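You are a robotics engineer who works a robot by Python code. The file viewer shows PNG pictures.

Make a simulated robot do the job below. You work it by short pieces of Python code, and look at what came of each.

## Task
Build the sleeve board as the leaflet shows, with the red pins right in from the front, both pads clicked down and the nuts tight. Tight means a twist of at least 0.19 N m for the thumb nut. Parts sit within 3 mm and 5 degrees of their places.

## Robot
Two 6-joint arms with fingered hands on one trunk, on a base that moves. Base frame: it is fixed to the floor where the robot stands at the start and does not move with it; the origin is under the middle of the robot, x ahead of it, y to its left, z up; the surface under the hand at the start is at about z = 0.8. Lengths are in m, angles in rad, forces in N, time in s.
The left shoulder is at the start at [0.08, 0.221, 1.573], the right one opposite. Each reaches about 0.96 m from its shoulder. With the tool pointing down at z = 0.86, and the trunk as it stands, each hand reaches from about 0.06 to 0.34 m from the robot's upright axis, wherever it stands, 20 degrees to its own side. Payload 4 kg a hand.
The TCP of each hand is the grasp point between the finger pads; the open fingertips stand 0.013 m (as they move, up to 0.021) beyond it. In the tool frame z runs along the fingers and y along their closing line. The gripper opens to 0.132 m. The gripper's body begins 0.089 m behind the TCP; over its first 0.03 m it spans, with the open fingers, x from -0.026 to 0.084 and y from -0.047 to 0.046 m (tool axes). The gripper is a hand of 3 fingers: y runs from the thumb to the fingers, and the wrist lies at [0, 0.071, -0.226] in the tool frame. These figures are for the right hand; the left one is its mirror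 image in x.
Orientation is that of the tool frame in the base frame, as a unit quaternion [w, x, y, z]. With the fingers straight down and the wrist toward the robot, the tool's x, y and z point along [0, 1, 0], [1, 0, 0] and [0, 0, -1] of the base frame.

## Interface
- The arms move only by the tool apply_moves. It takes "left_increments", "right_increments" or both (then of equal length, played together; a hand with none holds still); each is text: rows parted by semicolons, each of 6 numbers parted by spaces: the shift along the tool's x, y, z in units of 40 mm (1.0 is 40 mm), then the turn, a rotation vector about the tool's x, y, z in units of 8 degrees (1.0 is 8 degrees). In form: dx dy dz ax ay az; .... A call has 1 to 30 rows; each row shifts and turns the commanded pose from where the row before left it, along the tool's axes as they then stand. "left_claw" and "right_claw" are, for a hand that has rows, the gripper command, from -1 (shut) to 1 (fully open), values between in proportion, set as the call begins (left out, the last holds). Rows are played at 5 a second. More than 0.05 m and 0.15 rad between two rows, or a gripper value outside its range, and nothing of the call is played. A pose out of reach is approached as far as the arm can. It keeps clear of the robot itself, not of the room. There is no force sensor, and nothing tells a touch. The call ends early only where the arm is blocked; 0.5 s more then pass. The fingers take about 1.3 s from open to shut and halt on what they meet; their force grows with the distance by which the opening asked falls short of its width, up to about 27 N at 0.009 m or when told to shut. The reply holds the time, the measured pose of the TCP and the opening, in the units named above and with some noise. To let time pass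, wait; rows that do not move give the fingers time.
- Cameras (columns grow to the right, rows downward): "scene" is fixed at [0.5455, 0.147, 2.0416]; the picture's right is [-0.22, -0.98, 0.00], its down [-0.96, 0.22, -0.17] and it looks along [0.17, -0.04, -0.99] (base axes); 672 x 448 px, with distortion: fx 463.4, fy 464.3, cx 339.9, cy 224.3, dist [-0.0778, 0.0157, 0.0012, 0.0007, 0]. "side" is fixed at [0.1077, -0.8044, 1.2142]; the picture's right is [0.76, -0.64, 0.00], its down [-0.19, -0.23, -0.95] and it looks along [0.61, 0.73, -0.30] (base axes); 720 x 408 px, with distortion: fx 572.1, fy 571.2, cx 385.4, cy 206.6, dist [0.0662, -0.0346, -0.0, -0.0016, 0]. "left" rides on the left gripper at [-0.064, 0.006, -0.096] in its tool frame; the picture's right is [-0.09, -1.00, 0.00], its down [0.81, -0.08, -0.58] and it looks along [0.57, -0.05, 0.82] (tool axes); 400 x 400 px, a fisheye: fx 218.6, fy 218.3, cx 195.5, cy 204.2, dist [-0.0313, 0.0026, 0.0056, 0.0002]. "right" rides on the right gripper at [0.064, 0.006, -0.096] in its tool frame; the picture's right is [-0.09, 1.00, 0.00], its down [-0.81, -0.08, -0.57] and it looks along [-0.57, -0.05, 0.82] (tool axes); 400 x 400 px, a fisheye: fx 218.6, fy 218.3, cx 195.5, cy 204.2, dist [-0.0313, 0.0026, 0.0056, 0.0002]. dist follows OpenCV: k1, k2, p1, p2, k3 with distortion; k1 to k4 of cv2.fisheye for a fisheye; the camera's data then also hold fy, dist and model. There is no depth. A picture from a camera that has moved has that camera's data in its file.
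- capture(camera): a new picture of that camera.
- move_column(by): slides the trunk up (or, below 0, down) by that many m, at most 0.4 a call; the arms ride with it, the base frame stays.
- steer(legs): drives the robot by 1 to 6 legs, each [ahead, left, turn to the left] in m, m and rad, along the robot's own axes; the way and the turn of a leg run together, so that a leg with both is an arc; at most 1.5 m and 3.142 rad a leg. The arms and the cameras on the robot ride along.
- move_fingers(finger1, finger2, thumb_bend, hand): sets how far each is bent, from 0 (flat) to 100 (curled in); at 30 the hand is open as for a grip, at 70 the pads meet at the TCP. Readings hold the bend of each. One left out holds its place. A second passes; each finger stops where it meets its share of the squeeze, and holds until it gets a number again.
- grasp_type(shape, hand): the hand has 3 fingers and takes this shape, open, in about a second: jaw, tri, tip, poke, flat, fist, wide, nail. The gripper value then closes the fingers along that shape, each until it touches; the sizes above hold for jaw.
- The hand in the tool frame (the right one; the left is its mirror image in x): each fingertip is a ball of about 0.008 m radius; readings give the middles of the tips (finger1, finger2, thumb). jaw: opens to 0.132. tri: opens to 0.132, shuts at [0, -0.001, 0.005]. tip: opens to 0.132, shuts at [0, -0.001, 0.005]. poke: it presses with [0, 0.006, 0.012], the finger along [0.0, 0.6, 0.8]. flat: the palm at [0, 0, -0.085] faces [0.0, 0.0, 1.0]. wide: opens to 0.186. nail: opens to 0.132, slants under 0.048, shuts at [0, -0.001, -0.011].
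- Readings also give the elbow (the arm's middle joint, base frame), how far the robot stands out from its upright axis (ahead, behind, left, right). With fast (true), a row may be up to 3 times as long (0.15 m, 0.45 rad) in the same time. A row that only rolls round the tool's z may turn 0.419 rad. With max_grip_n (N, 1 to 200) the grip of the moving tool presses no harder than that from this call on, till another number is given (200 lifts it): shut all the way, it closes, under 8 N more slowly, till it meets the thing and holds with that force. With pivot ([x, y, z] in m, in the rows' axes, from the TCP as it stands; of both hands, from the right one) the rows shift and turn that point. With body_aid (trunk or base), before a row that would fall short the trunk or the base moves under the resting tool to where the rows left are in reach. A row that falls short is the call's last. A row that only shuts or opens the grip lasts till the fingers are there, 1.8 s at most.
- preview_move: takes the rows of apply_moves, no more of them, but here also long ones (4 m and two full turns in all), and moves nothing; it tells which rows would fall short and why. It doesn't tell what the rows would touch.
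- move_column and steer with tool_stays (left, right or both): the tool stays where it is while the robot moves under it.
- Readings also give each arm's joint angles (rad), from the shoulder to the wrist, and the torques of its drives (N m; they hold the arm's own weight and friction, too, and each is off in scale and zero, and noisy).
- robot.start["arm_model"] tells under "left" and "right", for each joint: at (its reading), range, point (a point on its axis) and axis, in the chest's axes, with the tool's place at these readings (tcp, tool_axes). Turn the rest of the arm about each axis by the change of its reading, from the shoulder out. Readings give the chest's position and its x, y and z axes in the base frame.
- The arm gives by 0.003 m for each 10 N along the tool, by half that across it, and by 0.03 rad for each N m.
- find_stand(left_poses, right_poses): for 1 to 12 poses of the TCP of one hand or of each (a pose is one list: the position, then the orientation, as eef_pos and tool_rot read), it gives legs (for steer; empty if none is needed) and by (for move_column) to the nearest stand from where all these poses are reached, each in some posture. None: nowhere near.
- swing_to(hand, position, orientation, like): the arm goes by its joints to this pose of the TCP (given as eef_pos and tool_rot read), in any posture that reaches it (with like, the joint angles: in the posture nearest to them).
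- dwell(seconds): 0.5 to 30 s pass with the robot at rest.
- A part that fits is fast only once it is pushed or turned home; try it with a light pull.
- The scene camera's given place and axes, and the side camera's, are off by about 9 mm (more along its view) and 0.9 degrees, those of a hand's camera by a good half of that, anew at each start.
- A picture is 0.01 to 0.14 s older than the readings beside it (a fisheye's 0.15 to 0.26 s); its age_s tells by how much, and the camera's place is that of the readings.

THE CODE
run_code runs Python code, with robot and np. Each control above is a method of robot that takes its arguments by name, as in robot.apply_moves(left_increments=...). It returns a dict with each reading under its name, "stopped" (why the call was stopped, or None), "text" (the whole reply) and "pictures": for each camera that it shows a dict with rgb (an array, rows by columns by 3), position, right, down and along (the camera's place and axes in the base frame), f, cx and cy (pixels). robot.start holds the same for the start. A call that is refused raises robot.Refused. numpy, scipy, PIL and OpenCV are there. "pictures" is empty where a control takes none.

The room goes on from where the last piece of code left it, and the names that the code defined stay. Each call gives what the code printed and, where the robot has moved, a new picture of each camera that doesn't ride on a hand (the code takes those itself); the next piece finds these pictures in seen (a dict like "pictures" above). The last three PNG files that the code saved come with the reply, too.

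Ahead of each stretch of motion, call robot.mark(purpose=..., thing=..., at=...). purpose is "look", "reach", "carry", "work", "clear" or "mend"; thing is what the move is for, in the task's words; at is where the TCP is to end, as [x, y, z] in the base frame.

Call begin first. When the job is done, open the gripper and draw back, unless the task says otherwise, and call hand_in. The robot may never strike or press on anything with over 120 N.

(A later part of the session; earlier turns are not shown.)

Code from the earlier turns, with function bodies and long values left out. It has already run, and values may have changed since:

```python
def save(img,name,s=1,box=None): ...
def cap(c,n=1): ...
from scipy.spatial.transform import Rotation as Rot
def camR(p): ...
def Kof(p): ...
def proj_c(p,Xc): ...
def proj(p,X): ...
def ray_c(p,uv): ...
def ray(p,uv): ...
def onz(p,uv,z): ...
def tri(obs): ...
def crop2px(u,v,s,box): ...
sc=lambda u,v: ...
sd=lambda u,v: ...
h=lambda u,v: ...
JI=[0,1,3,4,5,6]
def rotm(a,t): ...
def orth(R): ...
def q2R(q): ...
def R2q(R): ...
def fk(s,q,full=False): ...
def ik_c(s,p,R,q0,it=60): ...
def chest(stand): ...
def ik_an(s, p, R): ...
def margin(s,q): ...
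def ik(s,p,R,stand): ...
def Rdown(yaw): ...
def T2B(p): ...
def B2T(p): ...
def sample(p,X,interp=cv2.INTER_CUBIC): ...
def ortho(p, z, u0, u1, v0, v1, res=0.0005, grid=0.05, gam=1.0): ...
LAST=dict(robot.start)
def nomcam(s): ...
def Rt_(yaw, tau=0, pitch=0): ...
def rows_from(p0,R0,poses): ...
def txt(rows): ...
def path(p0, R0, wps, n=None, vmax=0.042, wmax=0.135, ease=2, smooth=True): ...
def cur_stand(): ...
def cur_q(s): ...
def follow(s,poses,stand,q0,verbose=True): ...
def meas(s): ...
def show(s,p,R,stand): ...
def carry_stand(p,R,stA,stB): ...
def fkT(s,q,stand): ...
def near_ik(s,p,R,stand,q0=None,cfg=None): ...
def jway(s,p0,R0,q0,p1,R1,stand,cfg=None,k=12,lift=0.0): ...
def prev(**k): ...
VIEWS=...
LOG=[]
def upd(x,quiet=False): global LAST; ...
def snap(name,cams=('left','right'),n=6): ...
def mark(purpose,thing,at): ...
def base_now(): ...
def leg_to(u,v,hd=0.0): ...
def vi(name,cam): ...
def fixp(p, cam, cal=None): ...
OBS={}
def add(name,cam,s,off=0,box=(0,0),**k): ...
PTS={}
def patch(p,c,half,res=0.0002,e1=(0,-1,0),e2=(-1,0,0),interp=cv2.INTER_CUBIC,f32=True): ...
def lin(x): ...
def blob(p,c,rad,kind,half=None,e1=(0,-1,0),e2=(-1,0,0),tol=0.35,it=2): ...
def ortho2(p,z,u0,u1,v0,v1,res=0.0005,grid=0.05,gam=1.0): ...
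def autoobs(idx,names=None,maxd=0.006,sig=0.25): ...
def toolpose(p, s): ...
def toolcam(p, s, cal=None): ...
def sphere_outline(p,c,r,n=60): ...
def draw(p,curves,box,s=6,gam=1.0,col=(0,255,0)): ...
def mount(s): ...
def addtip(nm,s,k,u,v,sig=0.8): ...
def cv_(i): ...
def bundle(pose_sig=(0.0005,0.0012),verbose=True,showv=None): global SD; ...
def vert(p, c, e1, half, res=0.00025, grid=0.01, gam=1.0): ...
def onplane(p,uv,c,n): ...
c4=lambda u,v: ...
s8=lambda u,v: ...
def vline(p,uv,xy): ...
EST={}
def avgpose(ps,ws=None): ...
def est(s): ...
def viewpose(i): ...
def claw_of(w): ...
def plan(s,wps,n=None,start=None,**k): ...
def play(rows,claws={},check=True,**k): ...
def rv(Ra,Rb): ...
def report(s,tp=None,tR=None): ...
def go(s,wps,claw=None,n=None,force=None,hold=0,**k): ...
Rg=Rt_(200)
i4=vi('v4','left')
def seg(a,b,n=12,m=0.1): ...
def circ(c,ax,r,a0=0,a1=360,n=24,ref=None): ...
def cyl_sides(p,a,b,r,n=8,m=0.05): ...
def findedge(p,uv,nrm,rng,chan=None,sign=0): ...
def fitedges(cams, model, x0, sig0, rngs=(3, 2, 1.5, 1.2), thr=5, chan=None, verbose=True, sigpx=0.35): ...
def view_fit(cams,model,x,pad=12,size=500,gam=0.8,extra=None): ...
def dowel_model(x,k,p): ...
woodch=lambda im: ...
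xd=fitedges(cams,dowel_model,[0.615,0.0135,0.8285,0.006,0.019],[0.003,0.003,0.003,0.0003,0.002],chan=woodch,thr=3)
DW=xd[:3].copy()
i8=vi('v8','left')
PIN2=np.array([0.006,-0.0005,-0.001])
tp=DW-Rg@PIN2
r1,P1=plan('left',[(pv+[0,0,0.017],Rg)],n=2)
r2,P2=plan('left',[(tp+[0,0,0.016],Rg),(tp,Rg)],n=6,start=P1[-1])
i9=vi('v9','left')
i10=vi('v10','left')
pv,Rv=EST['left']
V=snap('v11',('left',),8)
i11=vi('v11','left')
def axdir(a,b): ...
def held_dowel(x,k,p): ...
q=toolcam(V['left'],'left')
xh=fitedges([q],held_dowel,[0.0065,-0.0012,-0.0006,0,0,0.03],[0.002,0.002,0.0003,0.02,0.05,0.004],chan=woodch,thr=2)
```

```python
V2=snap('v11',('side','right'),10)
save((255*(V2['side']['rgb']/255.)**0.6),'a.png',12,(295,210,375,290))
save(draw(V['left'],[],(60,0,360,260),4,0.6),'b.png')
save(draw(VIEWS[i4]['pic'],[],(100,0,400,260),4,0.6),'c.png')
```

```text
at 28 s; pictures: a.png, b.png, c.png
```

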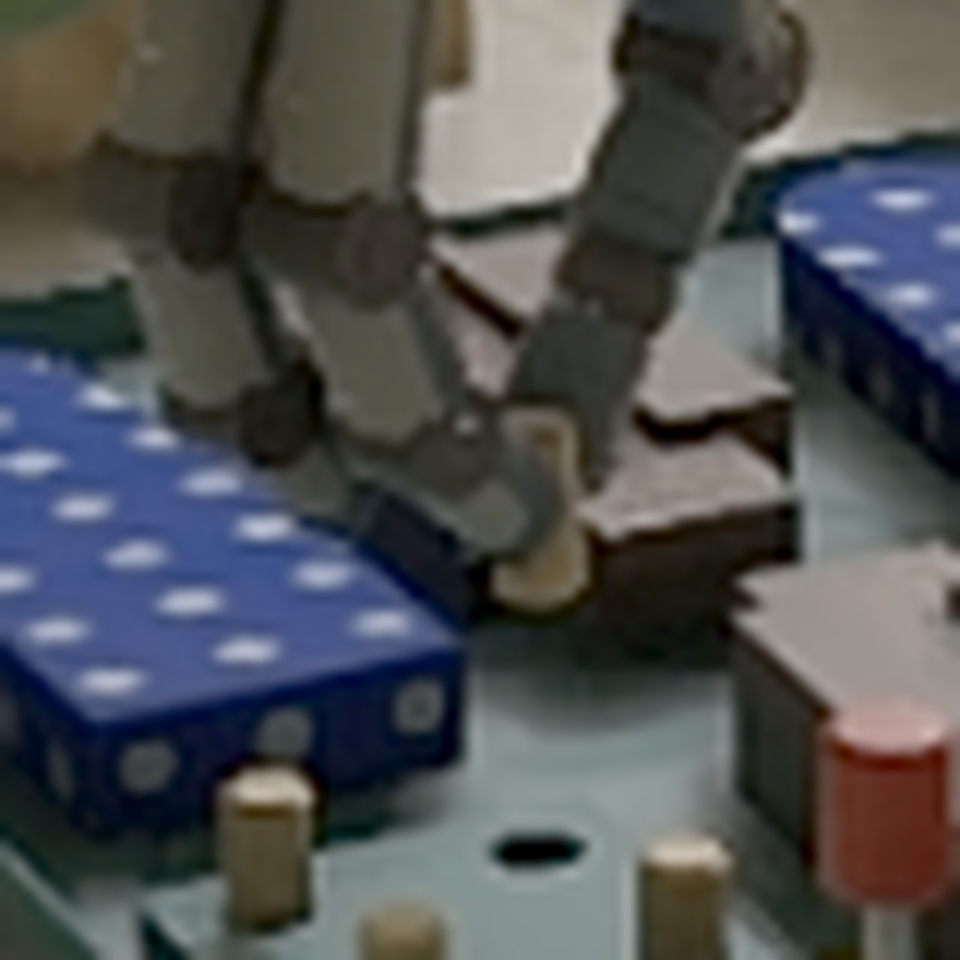

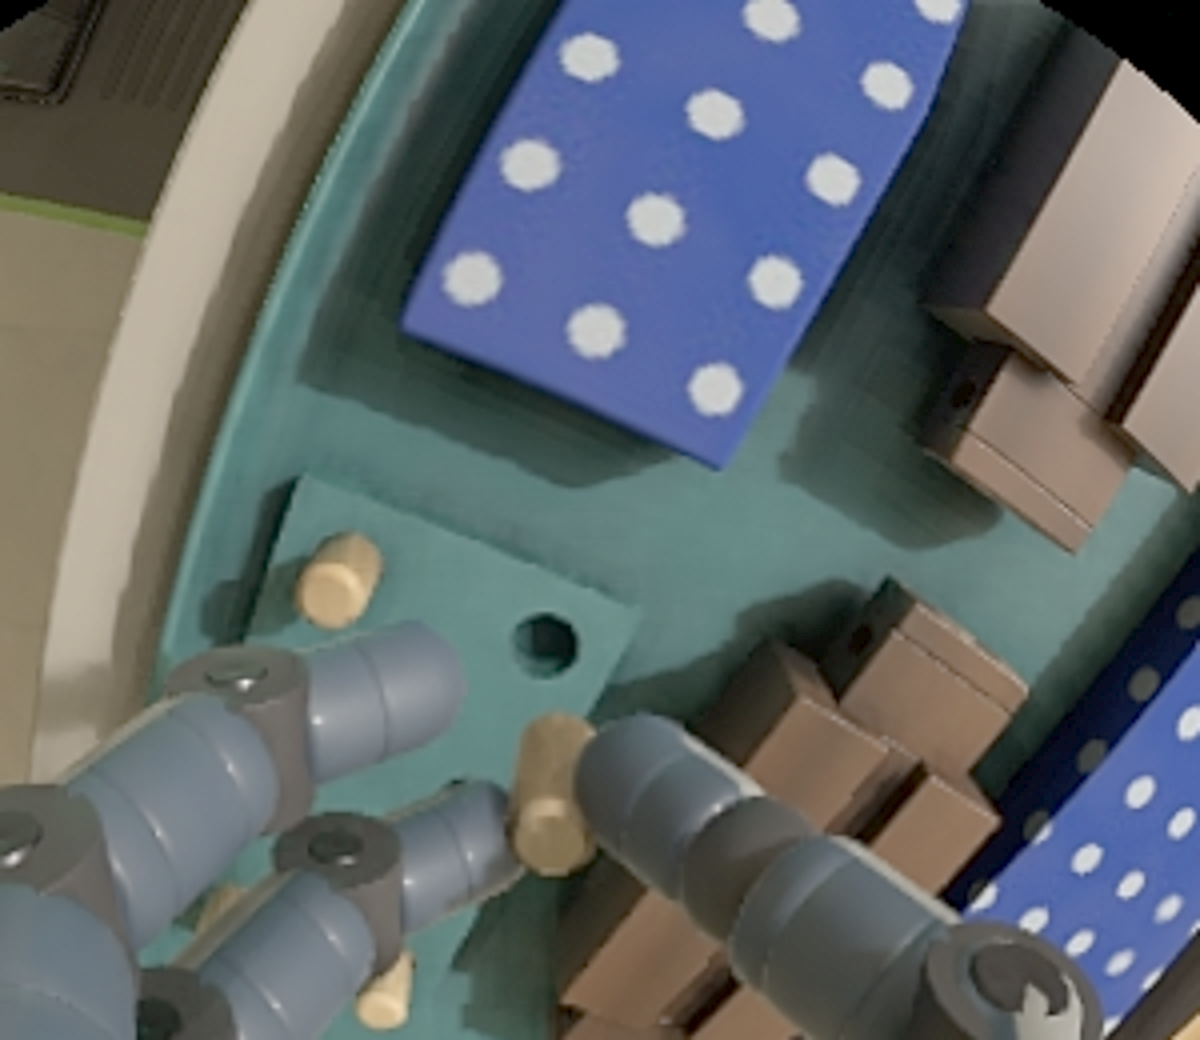

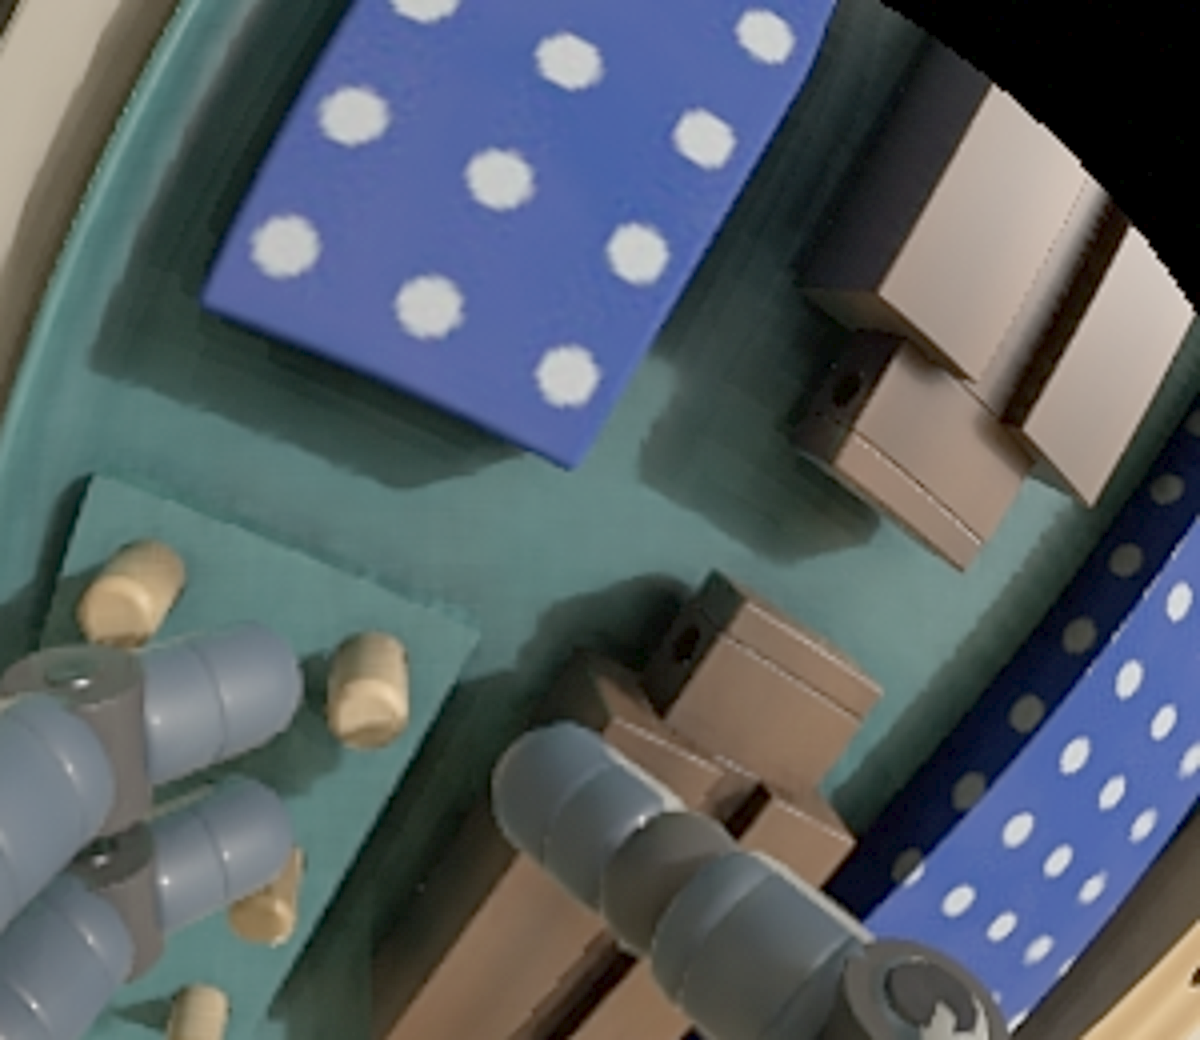

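```python
def align(R,a_tool,a_world):
    a=R@np.array(a_tool,float); a/=np.linalg.norm(a); b=np.array(a_world,float); c=np.cross(a,b); return Rot.from_rotvec(c/ (np.linalg.norm(c)+1e-12)*np.arctan2(np.linalg.norm(c),a@b)).as_matrix()@R
EST['left']=viewpose(i11)
x=go('left',[([0.625,0.10,0.91],Rt_(204)),([0.685,0.54,0.94],Rt_(228))])
V=snap('v12',('left',),8); i12=vi('v12','left')
save(V['left'],'a.png',2.5)
save(ortho2(cv_(i12),0.841,0.62,0.78,0.3,0.74,0.00033,grid=0.02),'b.png')
```

```text
left t 31.4 p [0.682  0.5417 0.9401] err mm [-3.   1.7  0.1] deg [-0.12  0.08  0.14] w 0.0183 tips [[-0.0117, 0.0203, 0.0051], [0.012, 0.0098, 0.0059], [-0.0005, -0.0112, 0.004]] q [ 0.04  0.17  2.16 -0.48 -1.78 -2.59]
at 31 s; pictures: scene, side, a.png, b.png
```

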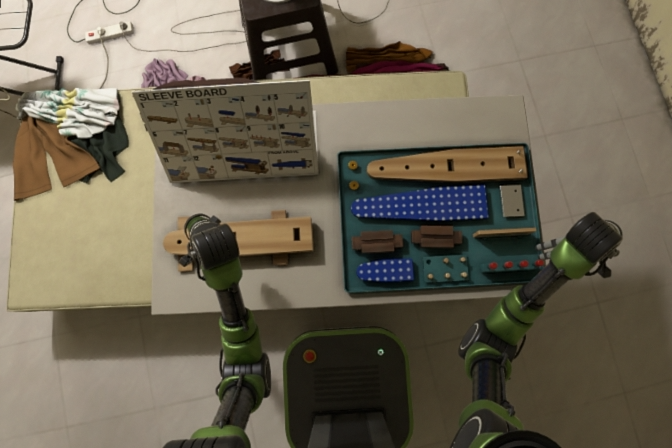

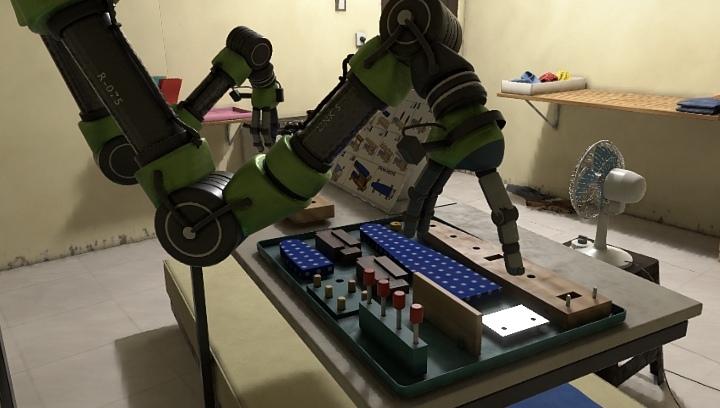

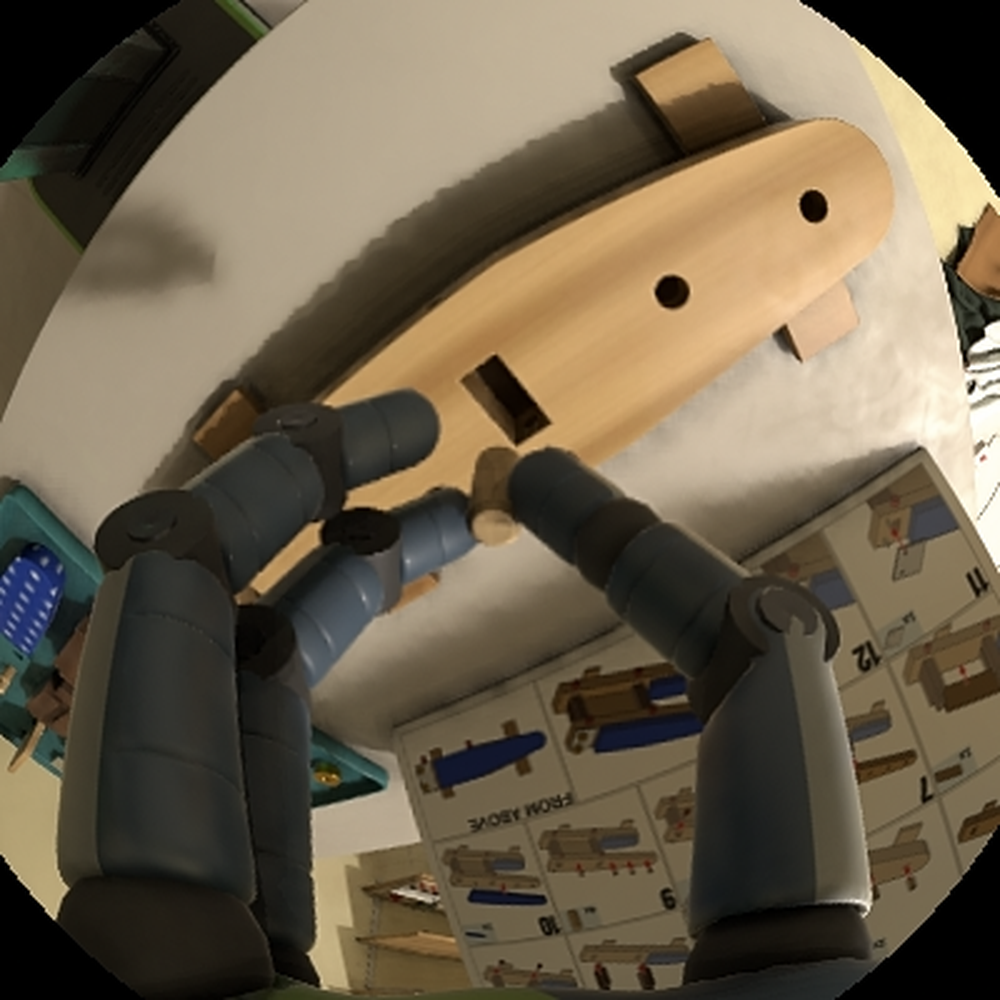

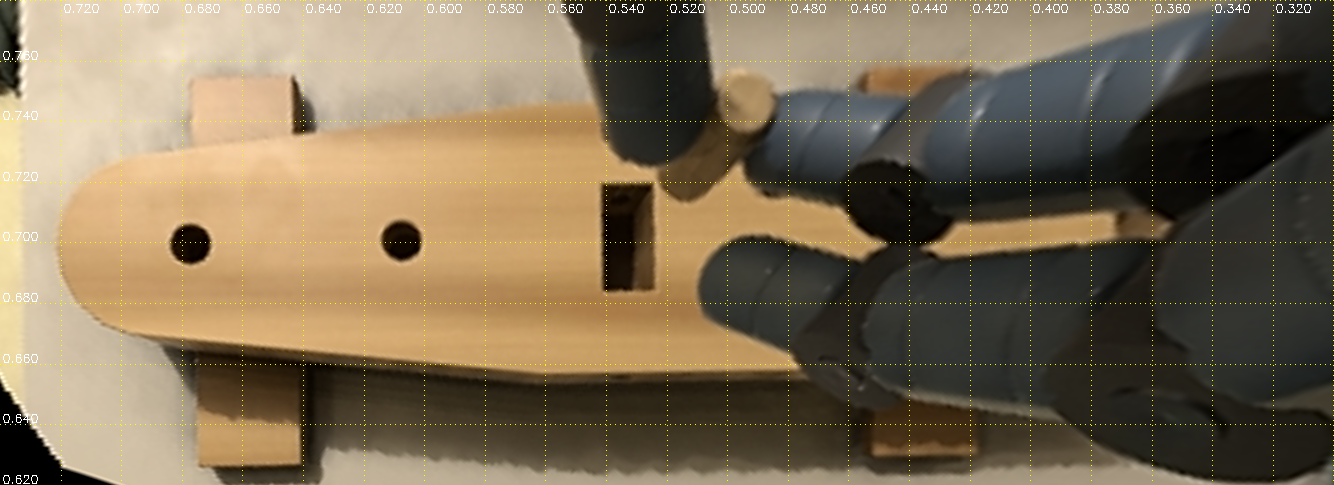

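```python
def fit_circle(p,c,r,ax=(0,0,1),e1=(1,0,0),e2=(0,1,0),rngs=(3,2,1.5,1.2),sr=0.0006,chan=None,arc=(0,345),ref=None,verbose=False,sp=0.003):
    e1=np.array(e1,float); e2=np.array(e2,float)
    m=lambda x,k,p:[circ(np.array(c)+x[0]*e1+x[1]*e2,ax,x[2],arc[0],arc[1],24,ref)]
    x=fitedges([p],m,[0,0,r],[sp,sp,sr],rngs,verbose=verbose,chan=chan); return np.array(c)+x[0]*e1+x[1]*e2,x[2]
def rectpts(c,a,b,th):
    e1=np.array([np.cos(th),np.sin(th),0]); e2=np.array([-np.sin(th),np.cos(th),0]); c=np.array(c,float)
    return [c+sa*a/2*e1+sb*b/2*e2 for sa,sb in[(-1,-1),(-1,1),(1,1),(1,-1)]]
def fit_rect(p,c,a,b,th=0,sides=(0,1,2,3),rngs=(3,2,1.5,1.2),sab=0.001,sth=0.02,chan=None):
    def m(x,k,p):
        q=rectpts([x[0],x[1],c[2]],x[2],x[3],x[4]); return [seg(q[j],q[(j+1)%4],10,0.15) for j in sides]
    x=fitedges([p],m,[c[0],c[1],a,b,th],[0.003,0.003,sab,sab,sth],rngs,verbose=False,chan=chan); return x,rectpts([x[0],x[1],c[2]],x[2],x[3],x[4])
def obs_circle(i,n,r=0.0065,sig=0.25,c=None,**k):
    p=cv_(i); c2,rr=fit_circle(p,PTS[n] if c is None else c,r,**k); OBS[(i,n)]=(proj(p,c2)[0],sig); print(VIEWS[i]['name'],VIEWS[i]['cam'],n,c2.round(4),round(rr,4))
def obs_rect(i,n,c,a=0.035,b=0.017,th=0,sig=0.4,**k):
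    p=cv_(i); x,q=fit_rect(p,c,a,b,th,**k); print(VIEWS[i]['name'],VIEWS[i]['cam'],n,x.round(4))
    for j in range(4): OBS[(i,n+'abcd'[j])]=(proj(p,q[j])[0],sig)
def ctr(n): return np.mean([PTS[n+k] for k in 'abcd'],0)
iL0=vi('v0','left'); iS=vi('v1','scene')
obs_circle(i12,'b1',c=[0.6995,0.6772,0.841]); obs_circle(i12,'b2',c=[0.7005,0.6075,0.841])
obs_rect(i12,'m1',[0.7018,0.5327,0.841],th=0.015)
for i in (iL0,iS):
    obs_circle(i,'b1',sig=0.35); obs_circle(i,'b2',sig=0.35)
    obs_rect(i,'m1',[0.703,0.5325,0.841],th=0.015); obs_rect(i,'m2',[0.705,0.3615,0.841],th=0.015)
E=bundle(showv=1)
for n in ['b1','b2']: print(n,PTS[n],SD[n]*1000)
print(ctr('m1'),ctr('m2'),[PTS['m1'+k] for k in 'abcd'])
print([(VIEWS[k[0]]['name'],VIEWS[k[0]]['cam'],k[1],e.round(1)) for k,e in E.items() if np.linalg.norm(e)>0.6 ])
```

```text
v12 left b1 [0.6996 0.6773 0.841 ] 0.0066
v12 left b2 [0.7007 0.6077 0.841 ] 0.0065
v12 left m1 [0.7019 0.5329 0.0354 0.0172 0.0156]
v0 left b1 [0.7008 0.6754 0.8421] 0.006
v0 left b2 [0.7018 0.6052 0.842 ] 0.0059
v0 left m1 [0.7027 0.5313 0.0349 0.0171 0.0145]
v0 left m2 [0.7041 0.3615 0.035  0.0172 0.015 ]
v1 scene b1 [0.7013 0.6749 0.8421] 0.0054
v1 scene b2 [0.7021 0.6051 0.842 ] 0.0056
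v1 scene m1 [0.703  0.5307 0.0342 0.0161 0.0079]
v1 scene m2 [0.7045 0.3608 0.0342 0.0159 0.0116]
left [-0.96  0.29  7.05  3.05 -0.48  3.47] +- [0.27 0.23 0.38 1.18 1.22 1.05]
right [-1.86  2.3   5.24 -5.28 -4.68  0.42] +- [0.43 0.34 0.46 1.4  1.37 1.3 ]
scene [ -3.94   0.1  -11.08   1.92  -9.09   6.37] +- [3.92 6.23 1.2  5.   3.08 1.03]
side [ 1.63 -2.32 -2.18 -2.9  -2.33 -2.6 ] +- [5.19 6.07 5.73 5.06 4.2  6.34]
v12 left 6 rms 0.08 [-0.04  0.29  0.16 -0.31 -0.18  0.3 ]
b1 [0.7003 0.6776 0.8398] [0.8026 1.2711 1.7793]
b2 [0.7015 0.6075 0.8394] [0.6781 0.7131 1.4123]
[0.7026 0.5322 0.8397] [0.7038 0.3612 0.8419] [array([0.685 , 0.5233, 0.8399]), array([0.6848, 0.5405, 0.8395]), array([0.7202, 0.5411, 0.8397]), array([0.7203, 0.5239, 0.84  ])]
[('v1', 'left', 'pn', array([-0.8, -0.4])), ('v1', 'side', 'b2', array([-0.6,  0. ]))]
at 31 s; pictures: none, as the robot has not moved
```

```python
def fit_dowel(pic,x0,L=0.0262,s='left',z_sig=0.0003):
    q=toolcam(pic,s); x0=np.array(x0,float); x0[5]=L
    x=fitedges([q],held_dowel,x0,[0.002,0.002,z_sig,0.08,0.08,0.0002],chan=woodch,thr=2)
    return x,np.hstack([draw(q,held_dowel(x,0,q),(160,140,240,240),7,0.7),draw(q,[],(160,140,240,240),7,0.7)])
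def dowel_target(xh,hole,h,yaw):
    ax=axdir(xh[3],xh[4]); R=align(Rt_(yaw),ax,[0,0,-1]); low=xh[:3]+ax*0.027
    return np.array(hole)+[0,0,h]-R@low,R
xh,im=fit_dowel(V['left'],xh)
EST['left']=viewpose(i12)
B1=np.array([0.7001,0.6776,0.8405])
tp,tR=dowel_target(xh,B1,0.008,235)
x=go('left',[(tp+[0,-0.015,0.018],tR),(tp,tR)])
V=snap('v13',('left',),8); i13=vi('v13','left')
xh,im=fit_dowel(V['left'],xh); save(im,'a.png'); save(V['left'],'b.png',2.5)
```

```text
fit [ 0.0065 -0.001  -0.0007  0.0218 -0.0397  0.0262] sd*1e3 [ 0.27  0.17  0.29 10.    9.37  0.2 ] n 30 / 44 med 0.18
left t 33.2 p [0.6975 0.6808 0.8754] err mm [3.4 0.3 0.4] deg [-0.01 -0.14 -0.18] w 0.0182 tips [[-0.0117, 0.0203, 0.0051], [0.012, 0.0098, 0.0059], [-0.0005, -0.0112, 0.004]] q [ 0.36  0.22  1.88 -0.36 -1.54 -2.66]
fit [ 0.0071 -0.0008 -0.0007 -0.0192 -0.0537  0.0262] sd*1e3 [ 0.26  0.19  0.28 10.15 10.55  0.2 ] n 28 / 44 med 0.15
at 33 s; pictures: scene, side, a.png, b.png
```

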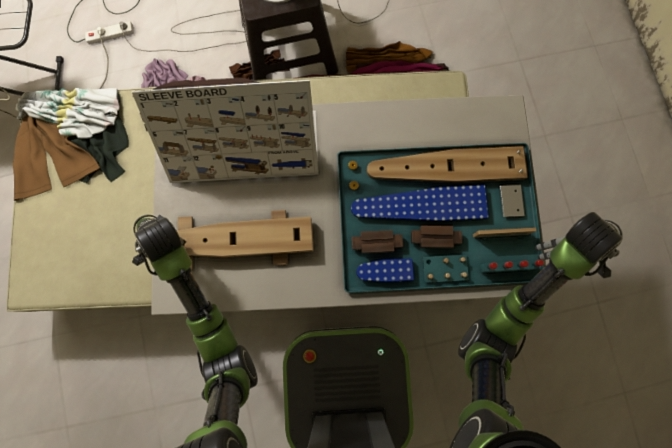

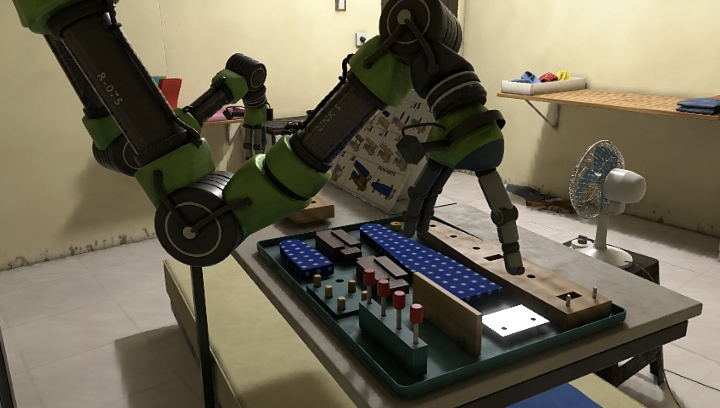

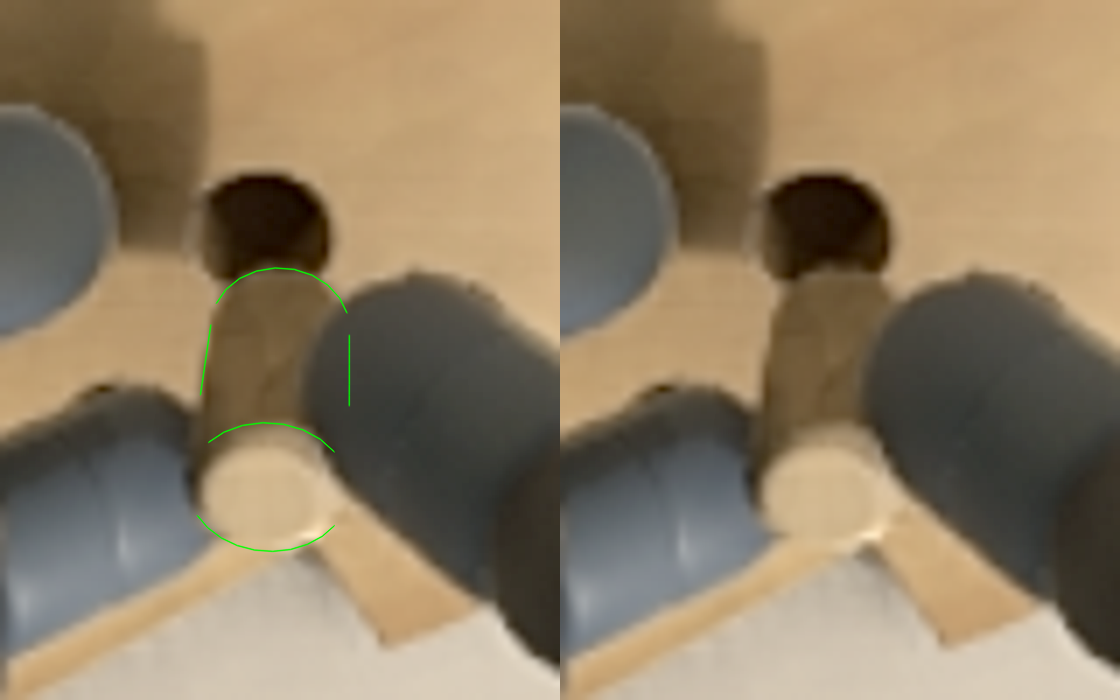

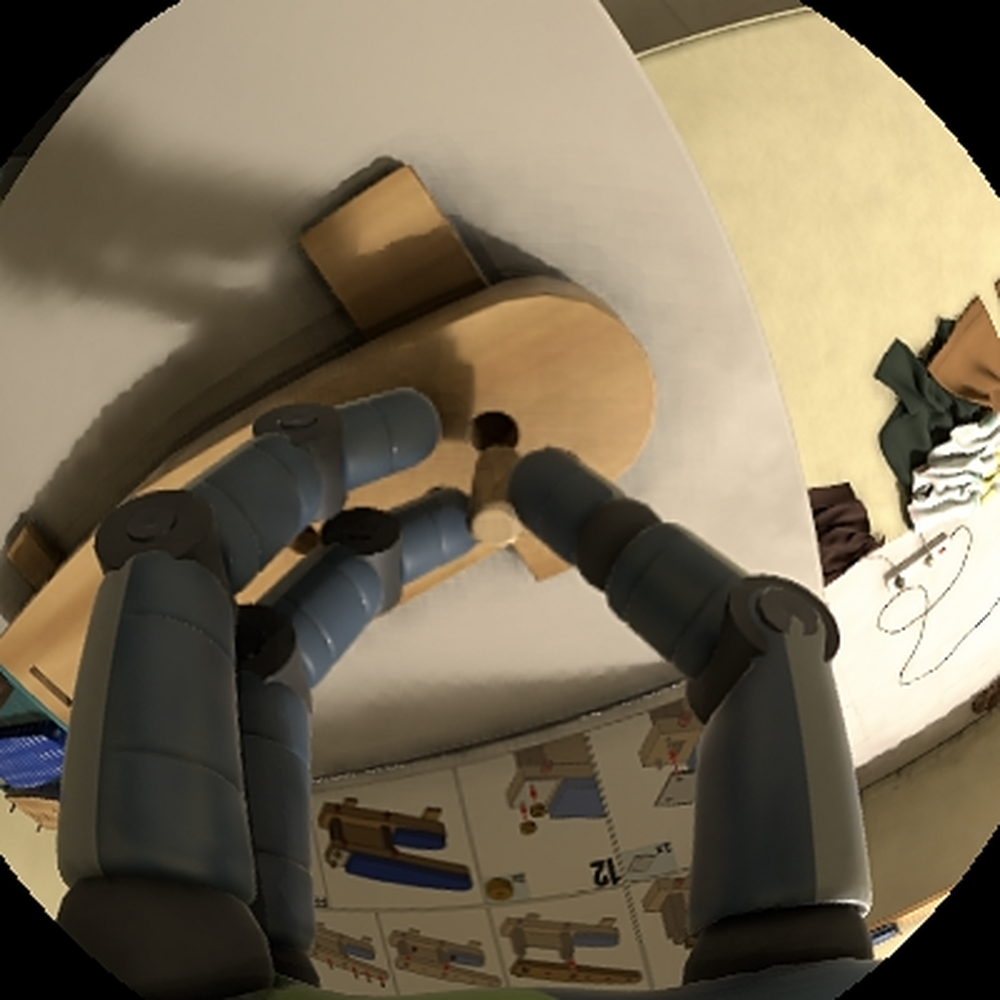

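```python
p=cv_(i13); print(meas('left')[0],toolpose(V['left'],'left')[0])
c,r=fit_circle(p,B1,0.0065,arc=(-125,125),ref=p['position']-B1,sr=0.0001,verbose=True); print(c,r)
pv,Rv=viewpose(i13)
xh2=np.array([0.0068,-0.0008,-0.0007,-0.005,-0.047,0.0262]); ax=axdir(xh2[3],xh2[4])
low=pv+Rv@(xh2[:3]+ax*0.027); print('low',low,'axis',Rv@ax,'diff',(c-low)*1000)
save(draw(p,[circ(c,(0,0,1),r),circ(B1,(0,0,1),0.001)],(160,140,240,240),8,0.7),'a.png')
```

```text
[0.6977 0.6815 0.875 ] [0.6974 0.6802 0.8758]
fit [-0.001   0.0003  0.0064] sd*1e3 [0.09 0.09 0.06] n 23 / 24 med 0.13
[0.6991 0.6778 0.8405] 0.006435392947563335
low [0.7031 0.6775 0.8494] axis [-0.0163  0.0217 -0.9996] diff [-3.9073  0.3475 -8.8664]
at 33 s; pictures: a.png
```

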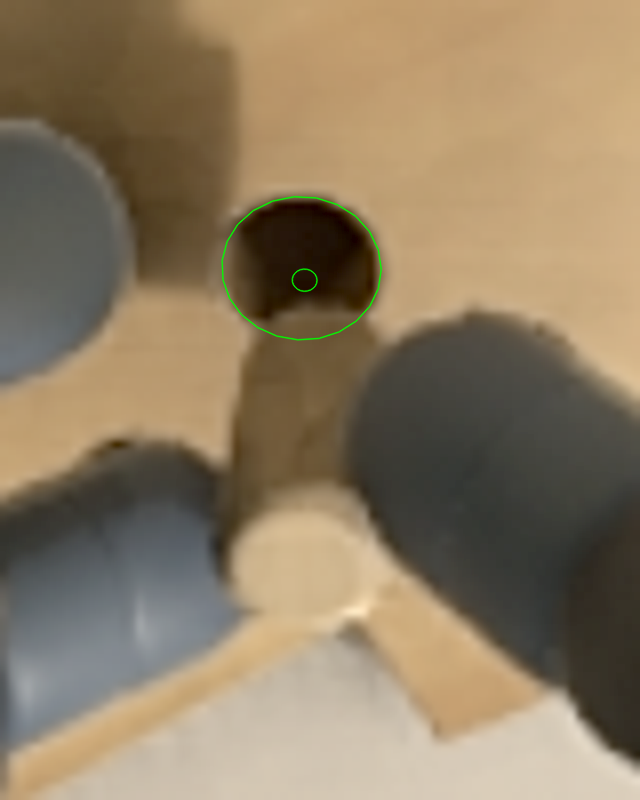

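```python
CMD={s:est(s) for s in ['left','right']}
def play(rows,claws={},check=True,**k):
    a={s+'_increments':txt(r) for s,r in rows.items()}
    if check:
        x=robot.preview_move(**a)
        if 'every row is in reach' not in x['text']: print(x['text']); raise Exception('not in reach')
    a.update({s+'_claw':c for s,c in claws.items() if c is not None})
    x=upd(robot.apply_moves(**a,**k))
    for s in rows:
        EST.pop(s,None); p,R=CMD[s]
        for r in rows[s]: p=p+R@r[:3]*0.04; R=R@Rot.from_rotvec(r[3:]*np.radians(8)).as_matrix()
        CMD[s]=(p,R)
    return x
def report(s,tp=None,tR=None):
    p,R=est(s)
    print(s,'t',LAST['clock'],'p',p.round(4),'' if tp is None else 'err mm %s deg %s'%(((p-tp)*1000).round(1),rv(R,tR).round(2)),'| vs cmd',((p-CMD[s][0])*1000).round(1),rv(R,CMD[s][1]).round(2),'w',LAST[s+'_grip_width'],'tips',LAST[s+'_fingertips'],'q',cur_q(s).round(2),'tq',np.array(LAST[s+'_joint torques'])[JI])
EST['left']=(pv,Rv)
x=go('left',[(pv+[-0.0037,0.0003,-0.0065],Rv)],n=3)
V=snap('v14',('left',),8); i14=vi('v14','left'); p=cv_(i14)
c,r=fit_circle(p,c,0.0065,arc=(-85,85),ref=p['position']-B1,sr=0.0001,verbose=True); print(c,r)
pv,Rv=viewpose(i14); low=pv+Rv@(xh2[:3]+ax*0.027); print('low',low,'diff',(c-low)*1000)
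save(draw(p,[circ(c,(0,0,1),r)],(160,140,240,240),8,0.7),'a.png')
```

```text
left t 34.6 p [0.6919 0.6804 0.8691] err mm [-1.9 -0.  -0.2] deg [ 0.06 -0.06 -0.1 ] | vs cmd [-2.  -0.7  0.2] [ 0.08 -0.01 -0.  ] w 0.0182 tips [[-0.0117, 0.0203, 0.0051], [0.012, 0.0098, 0.0059], [-0.0005, -0.0112, 0.004]] q [ 0.37  0.2   1.89 -0.36 -1.52 -2.65] tq [-0.38 13.81  7.8  -0.14  0.58 -0.18]
fit [ 0.0003 -0.0003  0.0065] sd*1e3 [0.16 0.09 0.09] n 21 / 24 med 0.39
[0.6994 0.6775 0.8405] 0.006464764889747389
low [0.6977 0.6776 0.8422] diff [ 1.7335 -0.0708 -1.6618]
at 35 s; pictures: scene, side, a.png
```

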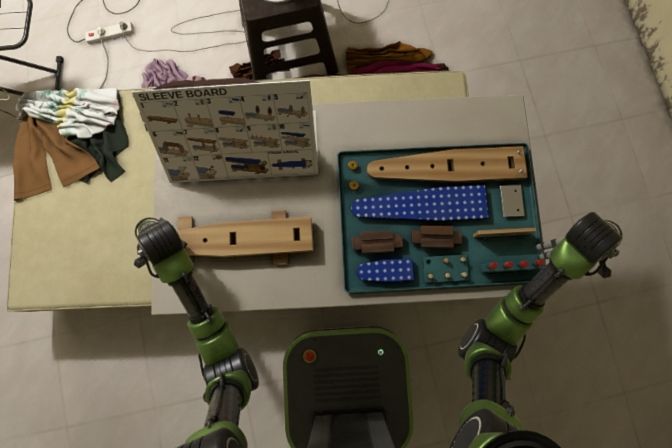

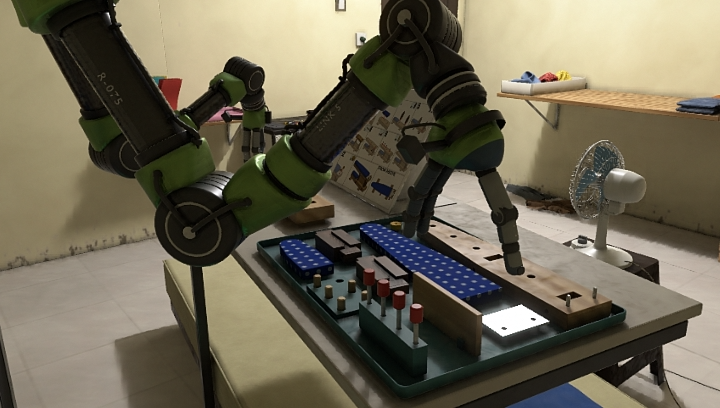

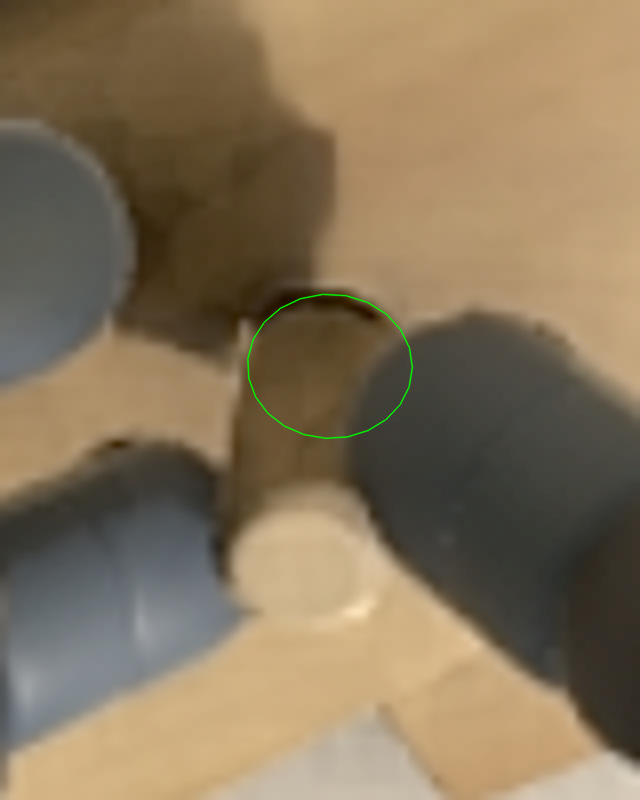

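```python
for l in LOG[-8:]: print(l['clock'],B2T(l['chest position']),l['robot x, y, heading'],l['chest axes'][2],B2T(l['left_eef_pos']),B2T(l['right_eef_pos']))
x=upd(robot.dwell(seconds=0.5)); report('left'); print(B2T(x['chest position']))
V=snap('v15',('left',),8); i15=vi('v15','left'); p=cv_(i15)
save(np.hstack([draw(cv_(i14),[],(170,155,230,225),10,0.7),draw(p,[],(170,155,230,225),10,0.7)]),'a.png')
```

```text
22.3 [0.1836 0.2483 1.3217] [0.2182, 0.2137, -0.171] [0.0017, -0.0023, 1.0] [0.6273 0.0178 0.8275] [ 0.6196 -0.2972  0.9825]
23.3 [0.1837 0.2484 1.3217] [0.2182, 0.2137, -0.171] [0.0018, -0.0023, 1.0] [0.6283 0.0177 0.8454] [ 0.6196 -0.2972  0.9825]
24.9 [0.1837 0.2484 1.3217] [0.2182, 0.2137, -0.171] [0.0017, -0.0023, 1.0] [0.6114 0.0202 0.8294] [ 0.6196 -0.2972  0.9826]
26.4 [0.1837 0.2484 1.3217] [0.2182, 0.2137, -0.171] [0.0017, -0.0023, 1.0] [0.6115 0.0201 0.8293] [ 0.6196 -0.2972  0.9825]
27.9 [0.1837 0.2484 1.3217] [0.2182, 0.2137, -0.171] [0.0017, -0.0023, 1.0] [0.6129 0.0196 0.8746] [ 0.6196 -0.2972  0.9825]
31.4 [0.1839 0.2495 1.3222] [0.2182, 0.2137, -0.171] [0.002, -0.0011, 1.0] [0.6824 0.5418 0.9409] [ 0.6196 -0.2969  0.9827]
33.2 [0.1839 0.2499 1.3222] [0.2182, 0.2137, -0.171] [0.0021, -0.0007, 1.0] [0.6977 0.6815 0.875 ] [ 0.6209 -0.2949  0.9828]
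34.6 [0.184  0.25   1.3222] [0.2182, 0.2137, -0.171] [0.0022, -0.0007, 1.0] [0.6917 0.6807 0.8696] [ 0.6209 -0.2948  0.9828]
left t 35.1 p [0.6918 0.6805 0.8691]  | vs cmd [-2.1 -0.7  0.1] [ 0.08 -0.01 -0.  ] w 0.0182 tips [[-0.0117, 0.0203, 0.0051], [0.012, 0.0098, 0.0059], [-0.0005, -0.0112, 0.004]] q [ 0.37  0.2   1.89 -0.36 -1.52 -2.65] tq [-0.61 14.7   7.44 -0.18  0.44 -0.16]
[0.184  0.25   1.3222]
at 35 s; pictures: scene, side, a.png
```

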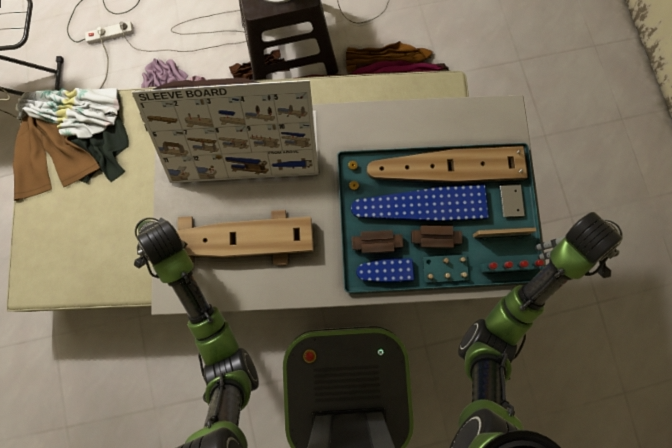

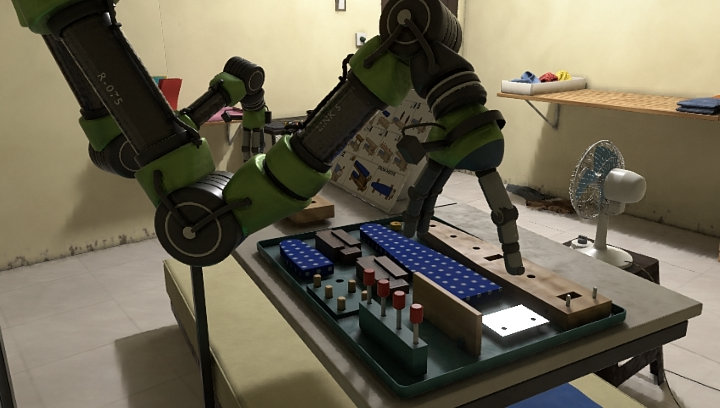

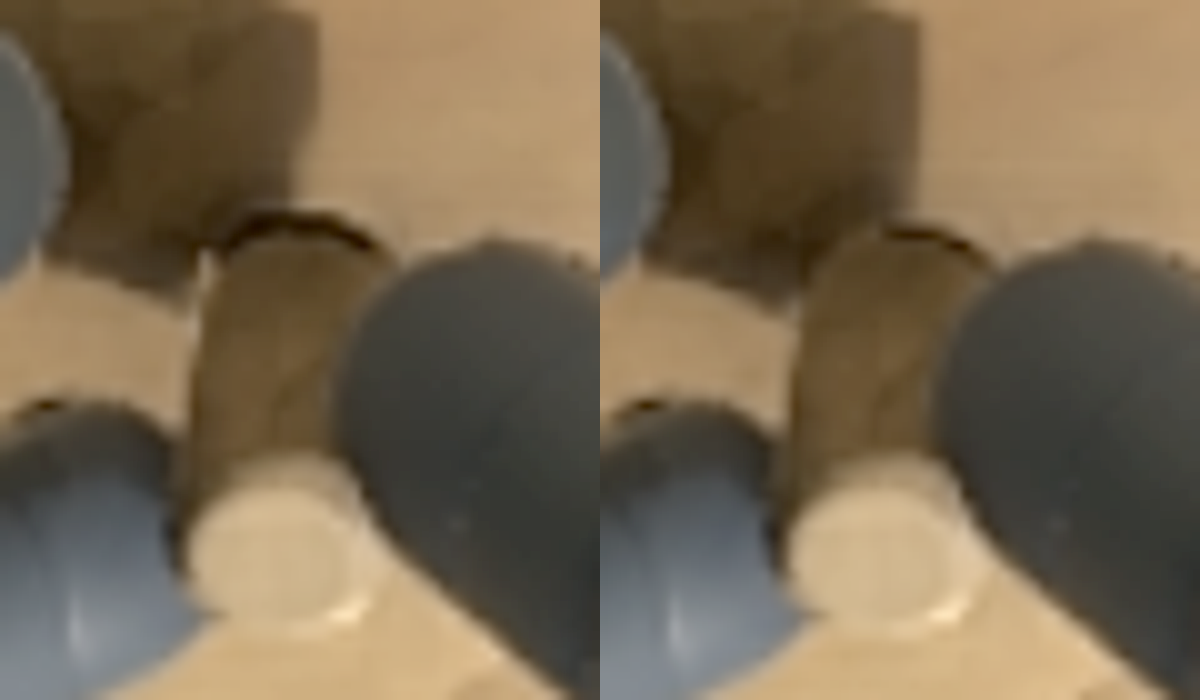

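```python
def go(s,wps,claw=None,n=None,force=None,hold=2,**k):
    rows,PP=plan(s,wps,n,**k)
    if hold: rows=np.r_[rows,np.zeros((hold,6))]
    x=play({s:rows},{s:claw},**({'max_grip_n':force} if force else {}))
    report(s,np.array(wps[-1][0]),wps[-1][1]); return x
def nudge(s,ds,claw=None,hold=2,force=None,rot=None):
    # ds: list of table-frame steps, one for each row
    p,R=est(s); rows=np.array([np.r_[R.T@np.array(d,float)/0.04,0,0,0] for d in ds])
    if rot is not None: rows[:,3:]=R.T@np.array(rot,float)/8/len(ds)
    if hold: rows=np.r_[rows,np.zeros((hold,6))]
    x=play({s:rows},{s:claw},**({'max_grip_n':force} if force else {})); report(s); return x
x=nudge('left',[(0.0013,0.0004,-0.0005),(0,0,-0.002),(0,0,-0.002)])
V=snap('v16',('left',),8)
xh,im=fit_dowel(V['left'],xh2); save(im,'a.png')
```

```text
left t 36.1 p [0.6943 0.6793 0.8639]  | vs cmd [-0.9 -2.2 -0.5] [ 0.13  0.04 -0.04] w 0.0182 tips [[-0.0117, 0.0203, 0.0051], [0.012, 0.0098, 0.0059], [-0.0005, -0.0112, 0.004]] q [ 0.37  0.2   1.88 -0.36 -1.51 -2.65] tq [-0.62 15.64  7.16 -0.21  0.48 -0.19]
fit [ 0.0063  0.0006 -0.0006  0.0047 -0.1178  0.0262] sd*1e3 [ 0.25  0.16  0.29 12.02 10.97  0.2 ] n 26 / 44 med 0.24
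at 36 s; pictures: scene, side, a.png
```

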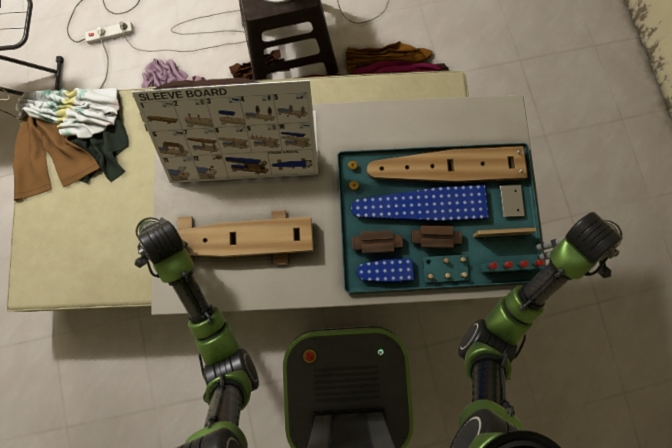

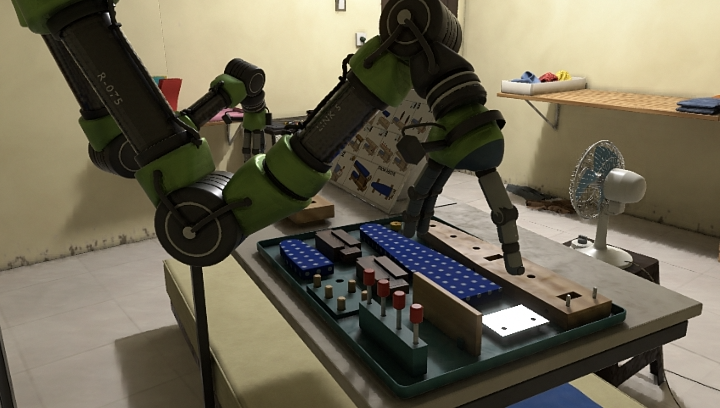

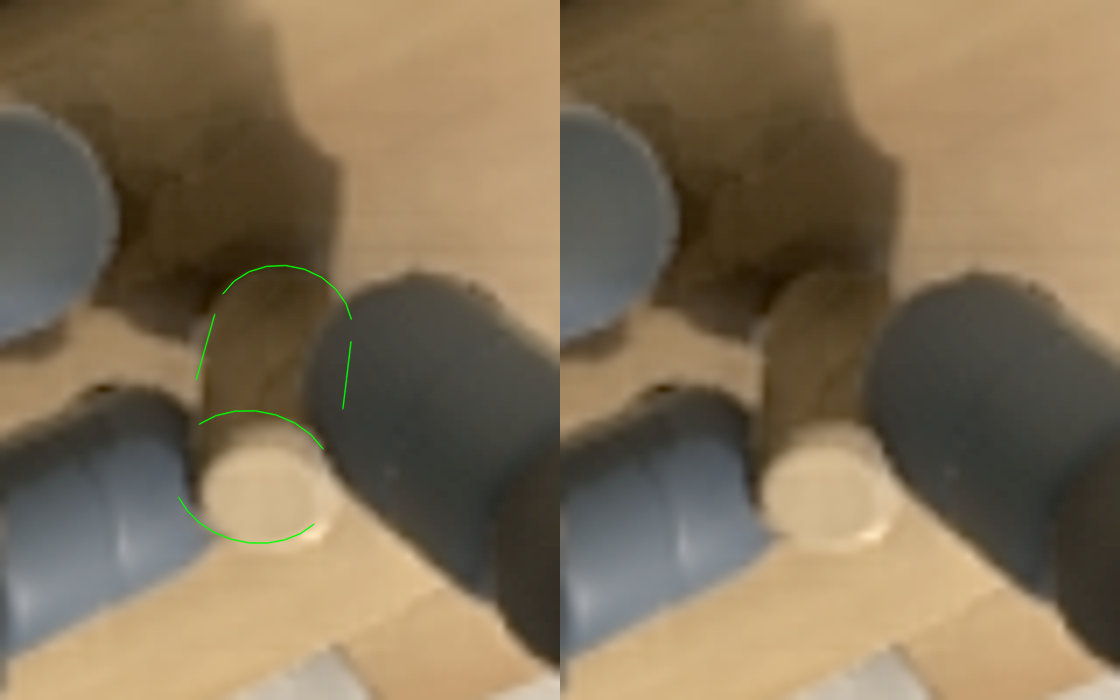

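```python
mark('work','dowel',est('left')[0]+[0,0,-0.009])
ref=V['left']
x=nudge('left',[(0,0,-0.003)]*3)
V=snap('v17',('left',),8)
save(np.hstack([draw(ref,[],(160,140,240,240),7,0.7),draw(V['left'],[],(160,140,240,240),7,0.7)]),'a.png')
```

```text
left t 37.4 p [0.6942 0.6802 0.8559]  | vs cmd [-1.  -1.3  0.5] [0.09 0.01 0.09] w 0.0197 tips [[-0.0117, 0.0203, 0.0051], [0.0114, 0.0094, 0.0043], [0.0, -0.0114, 0.0055]] q [ 0.37  0.19  1.86 -0.36 -1.49 -2.64] tq [-0.53 13.97  6.12 -0.08  0.16 -0.13]
at 37 s; pictures: scene, side, a.png
```

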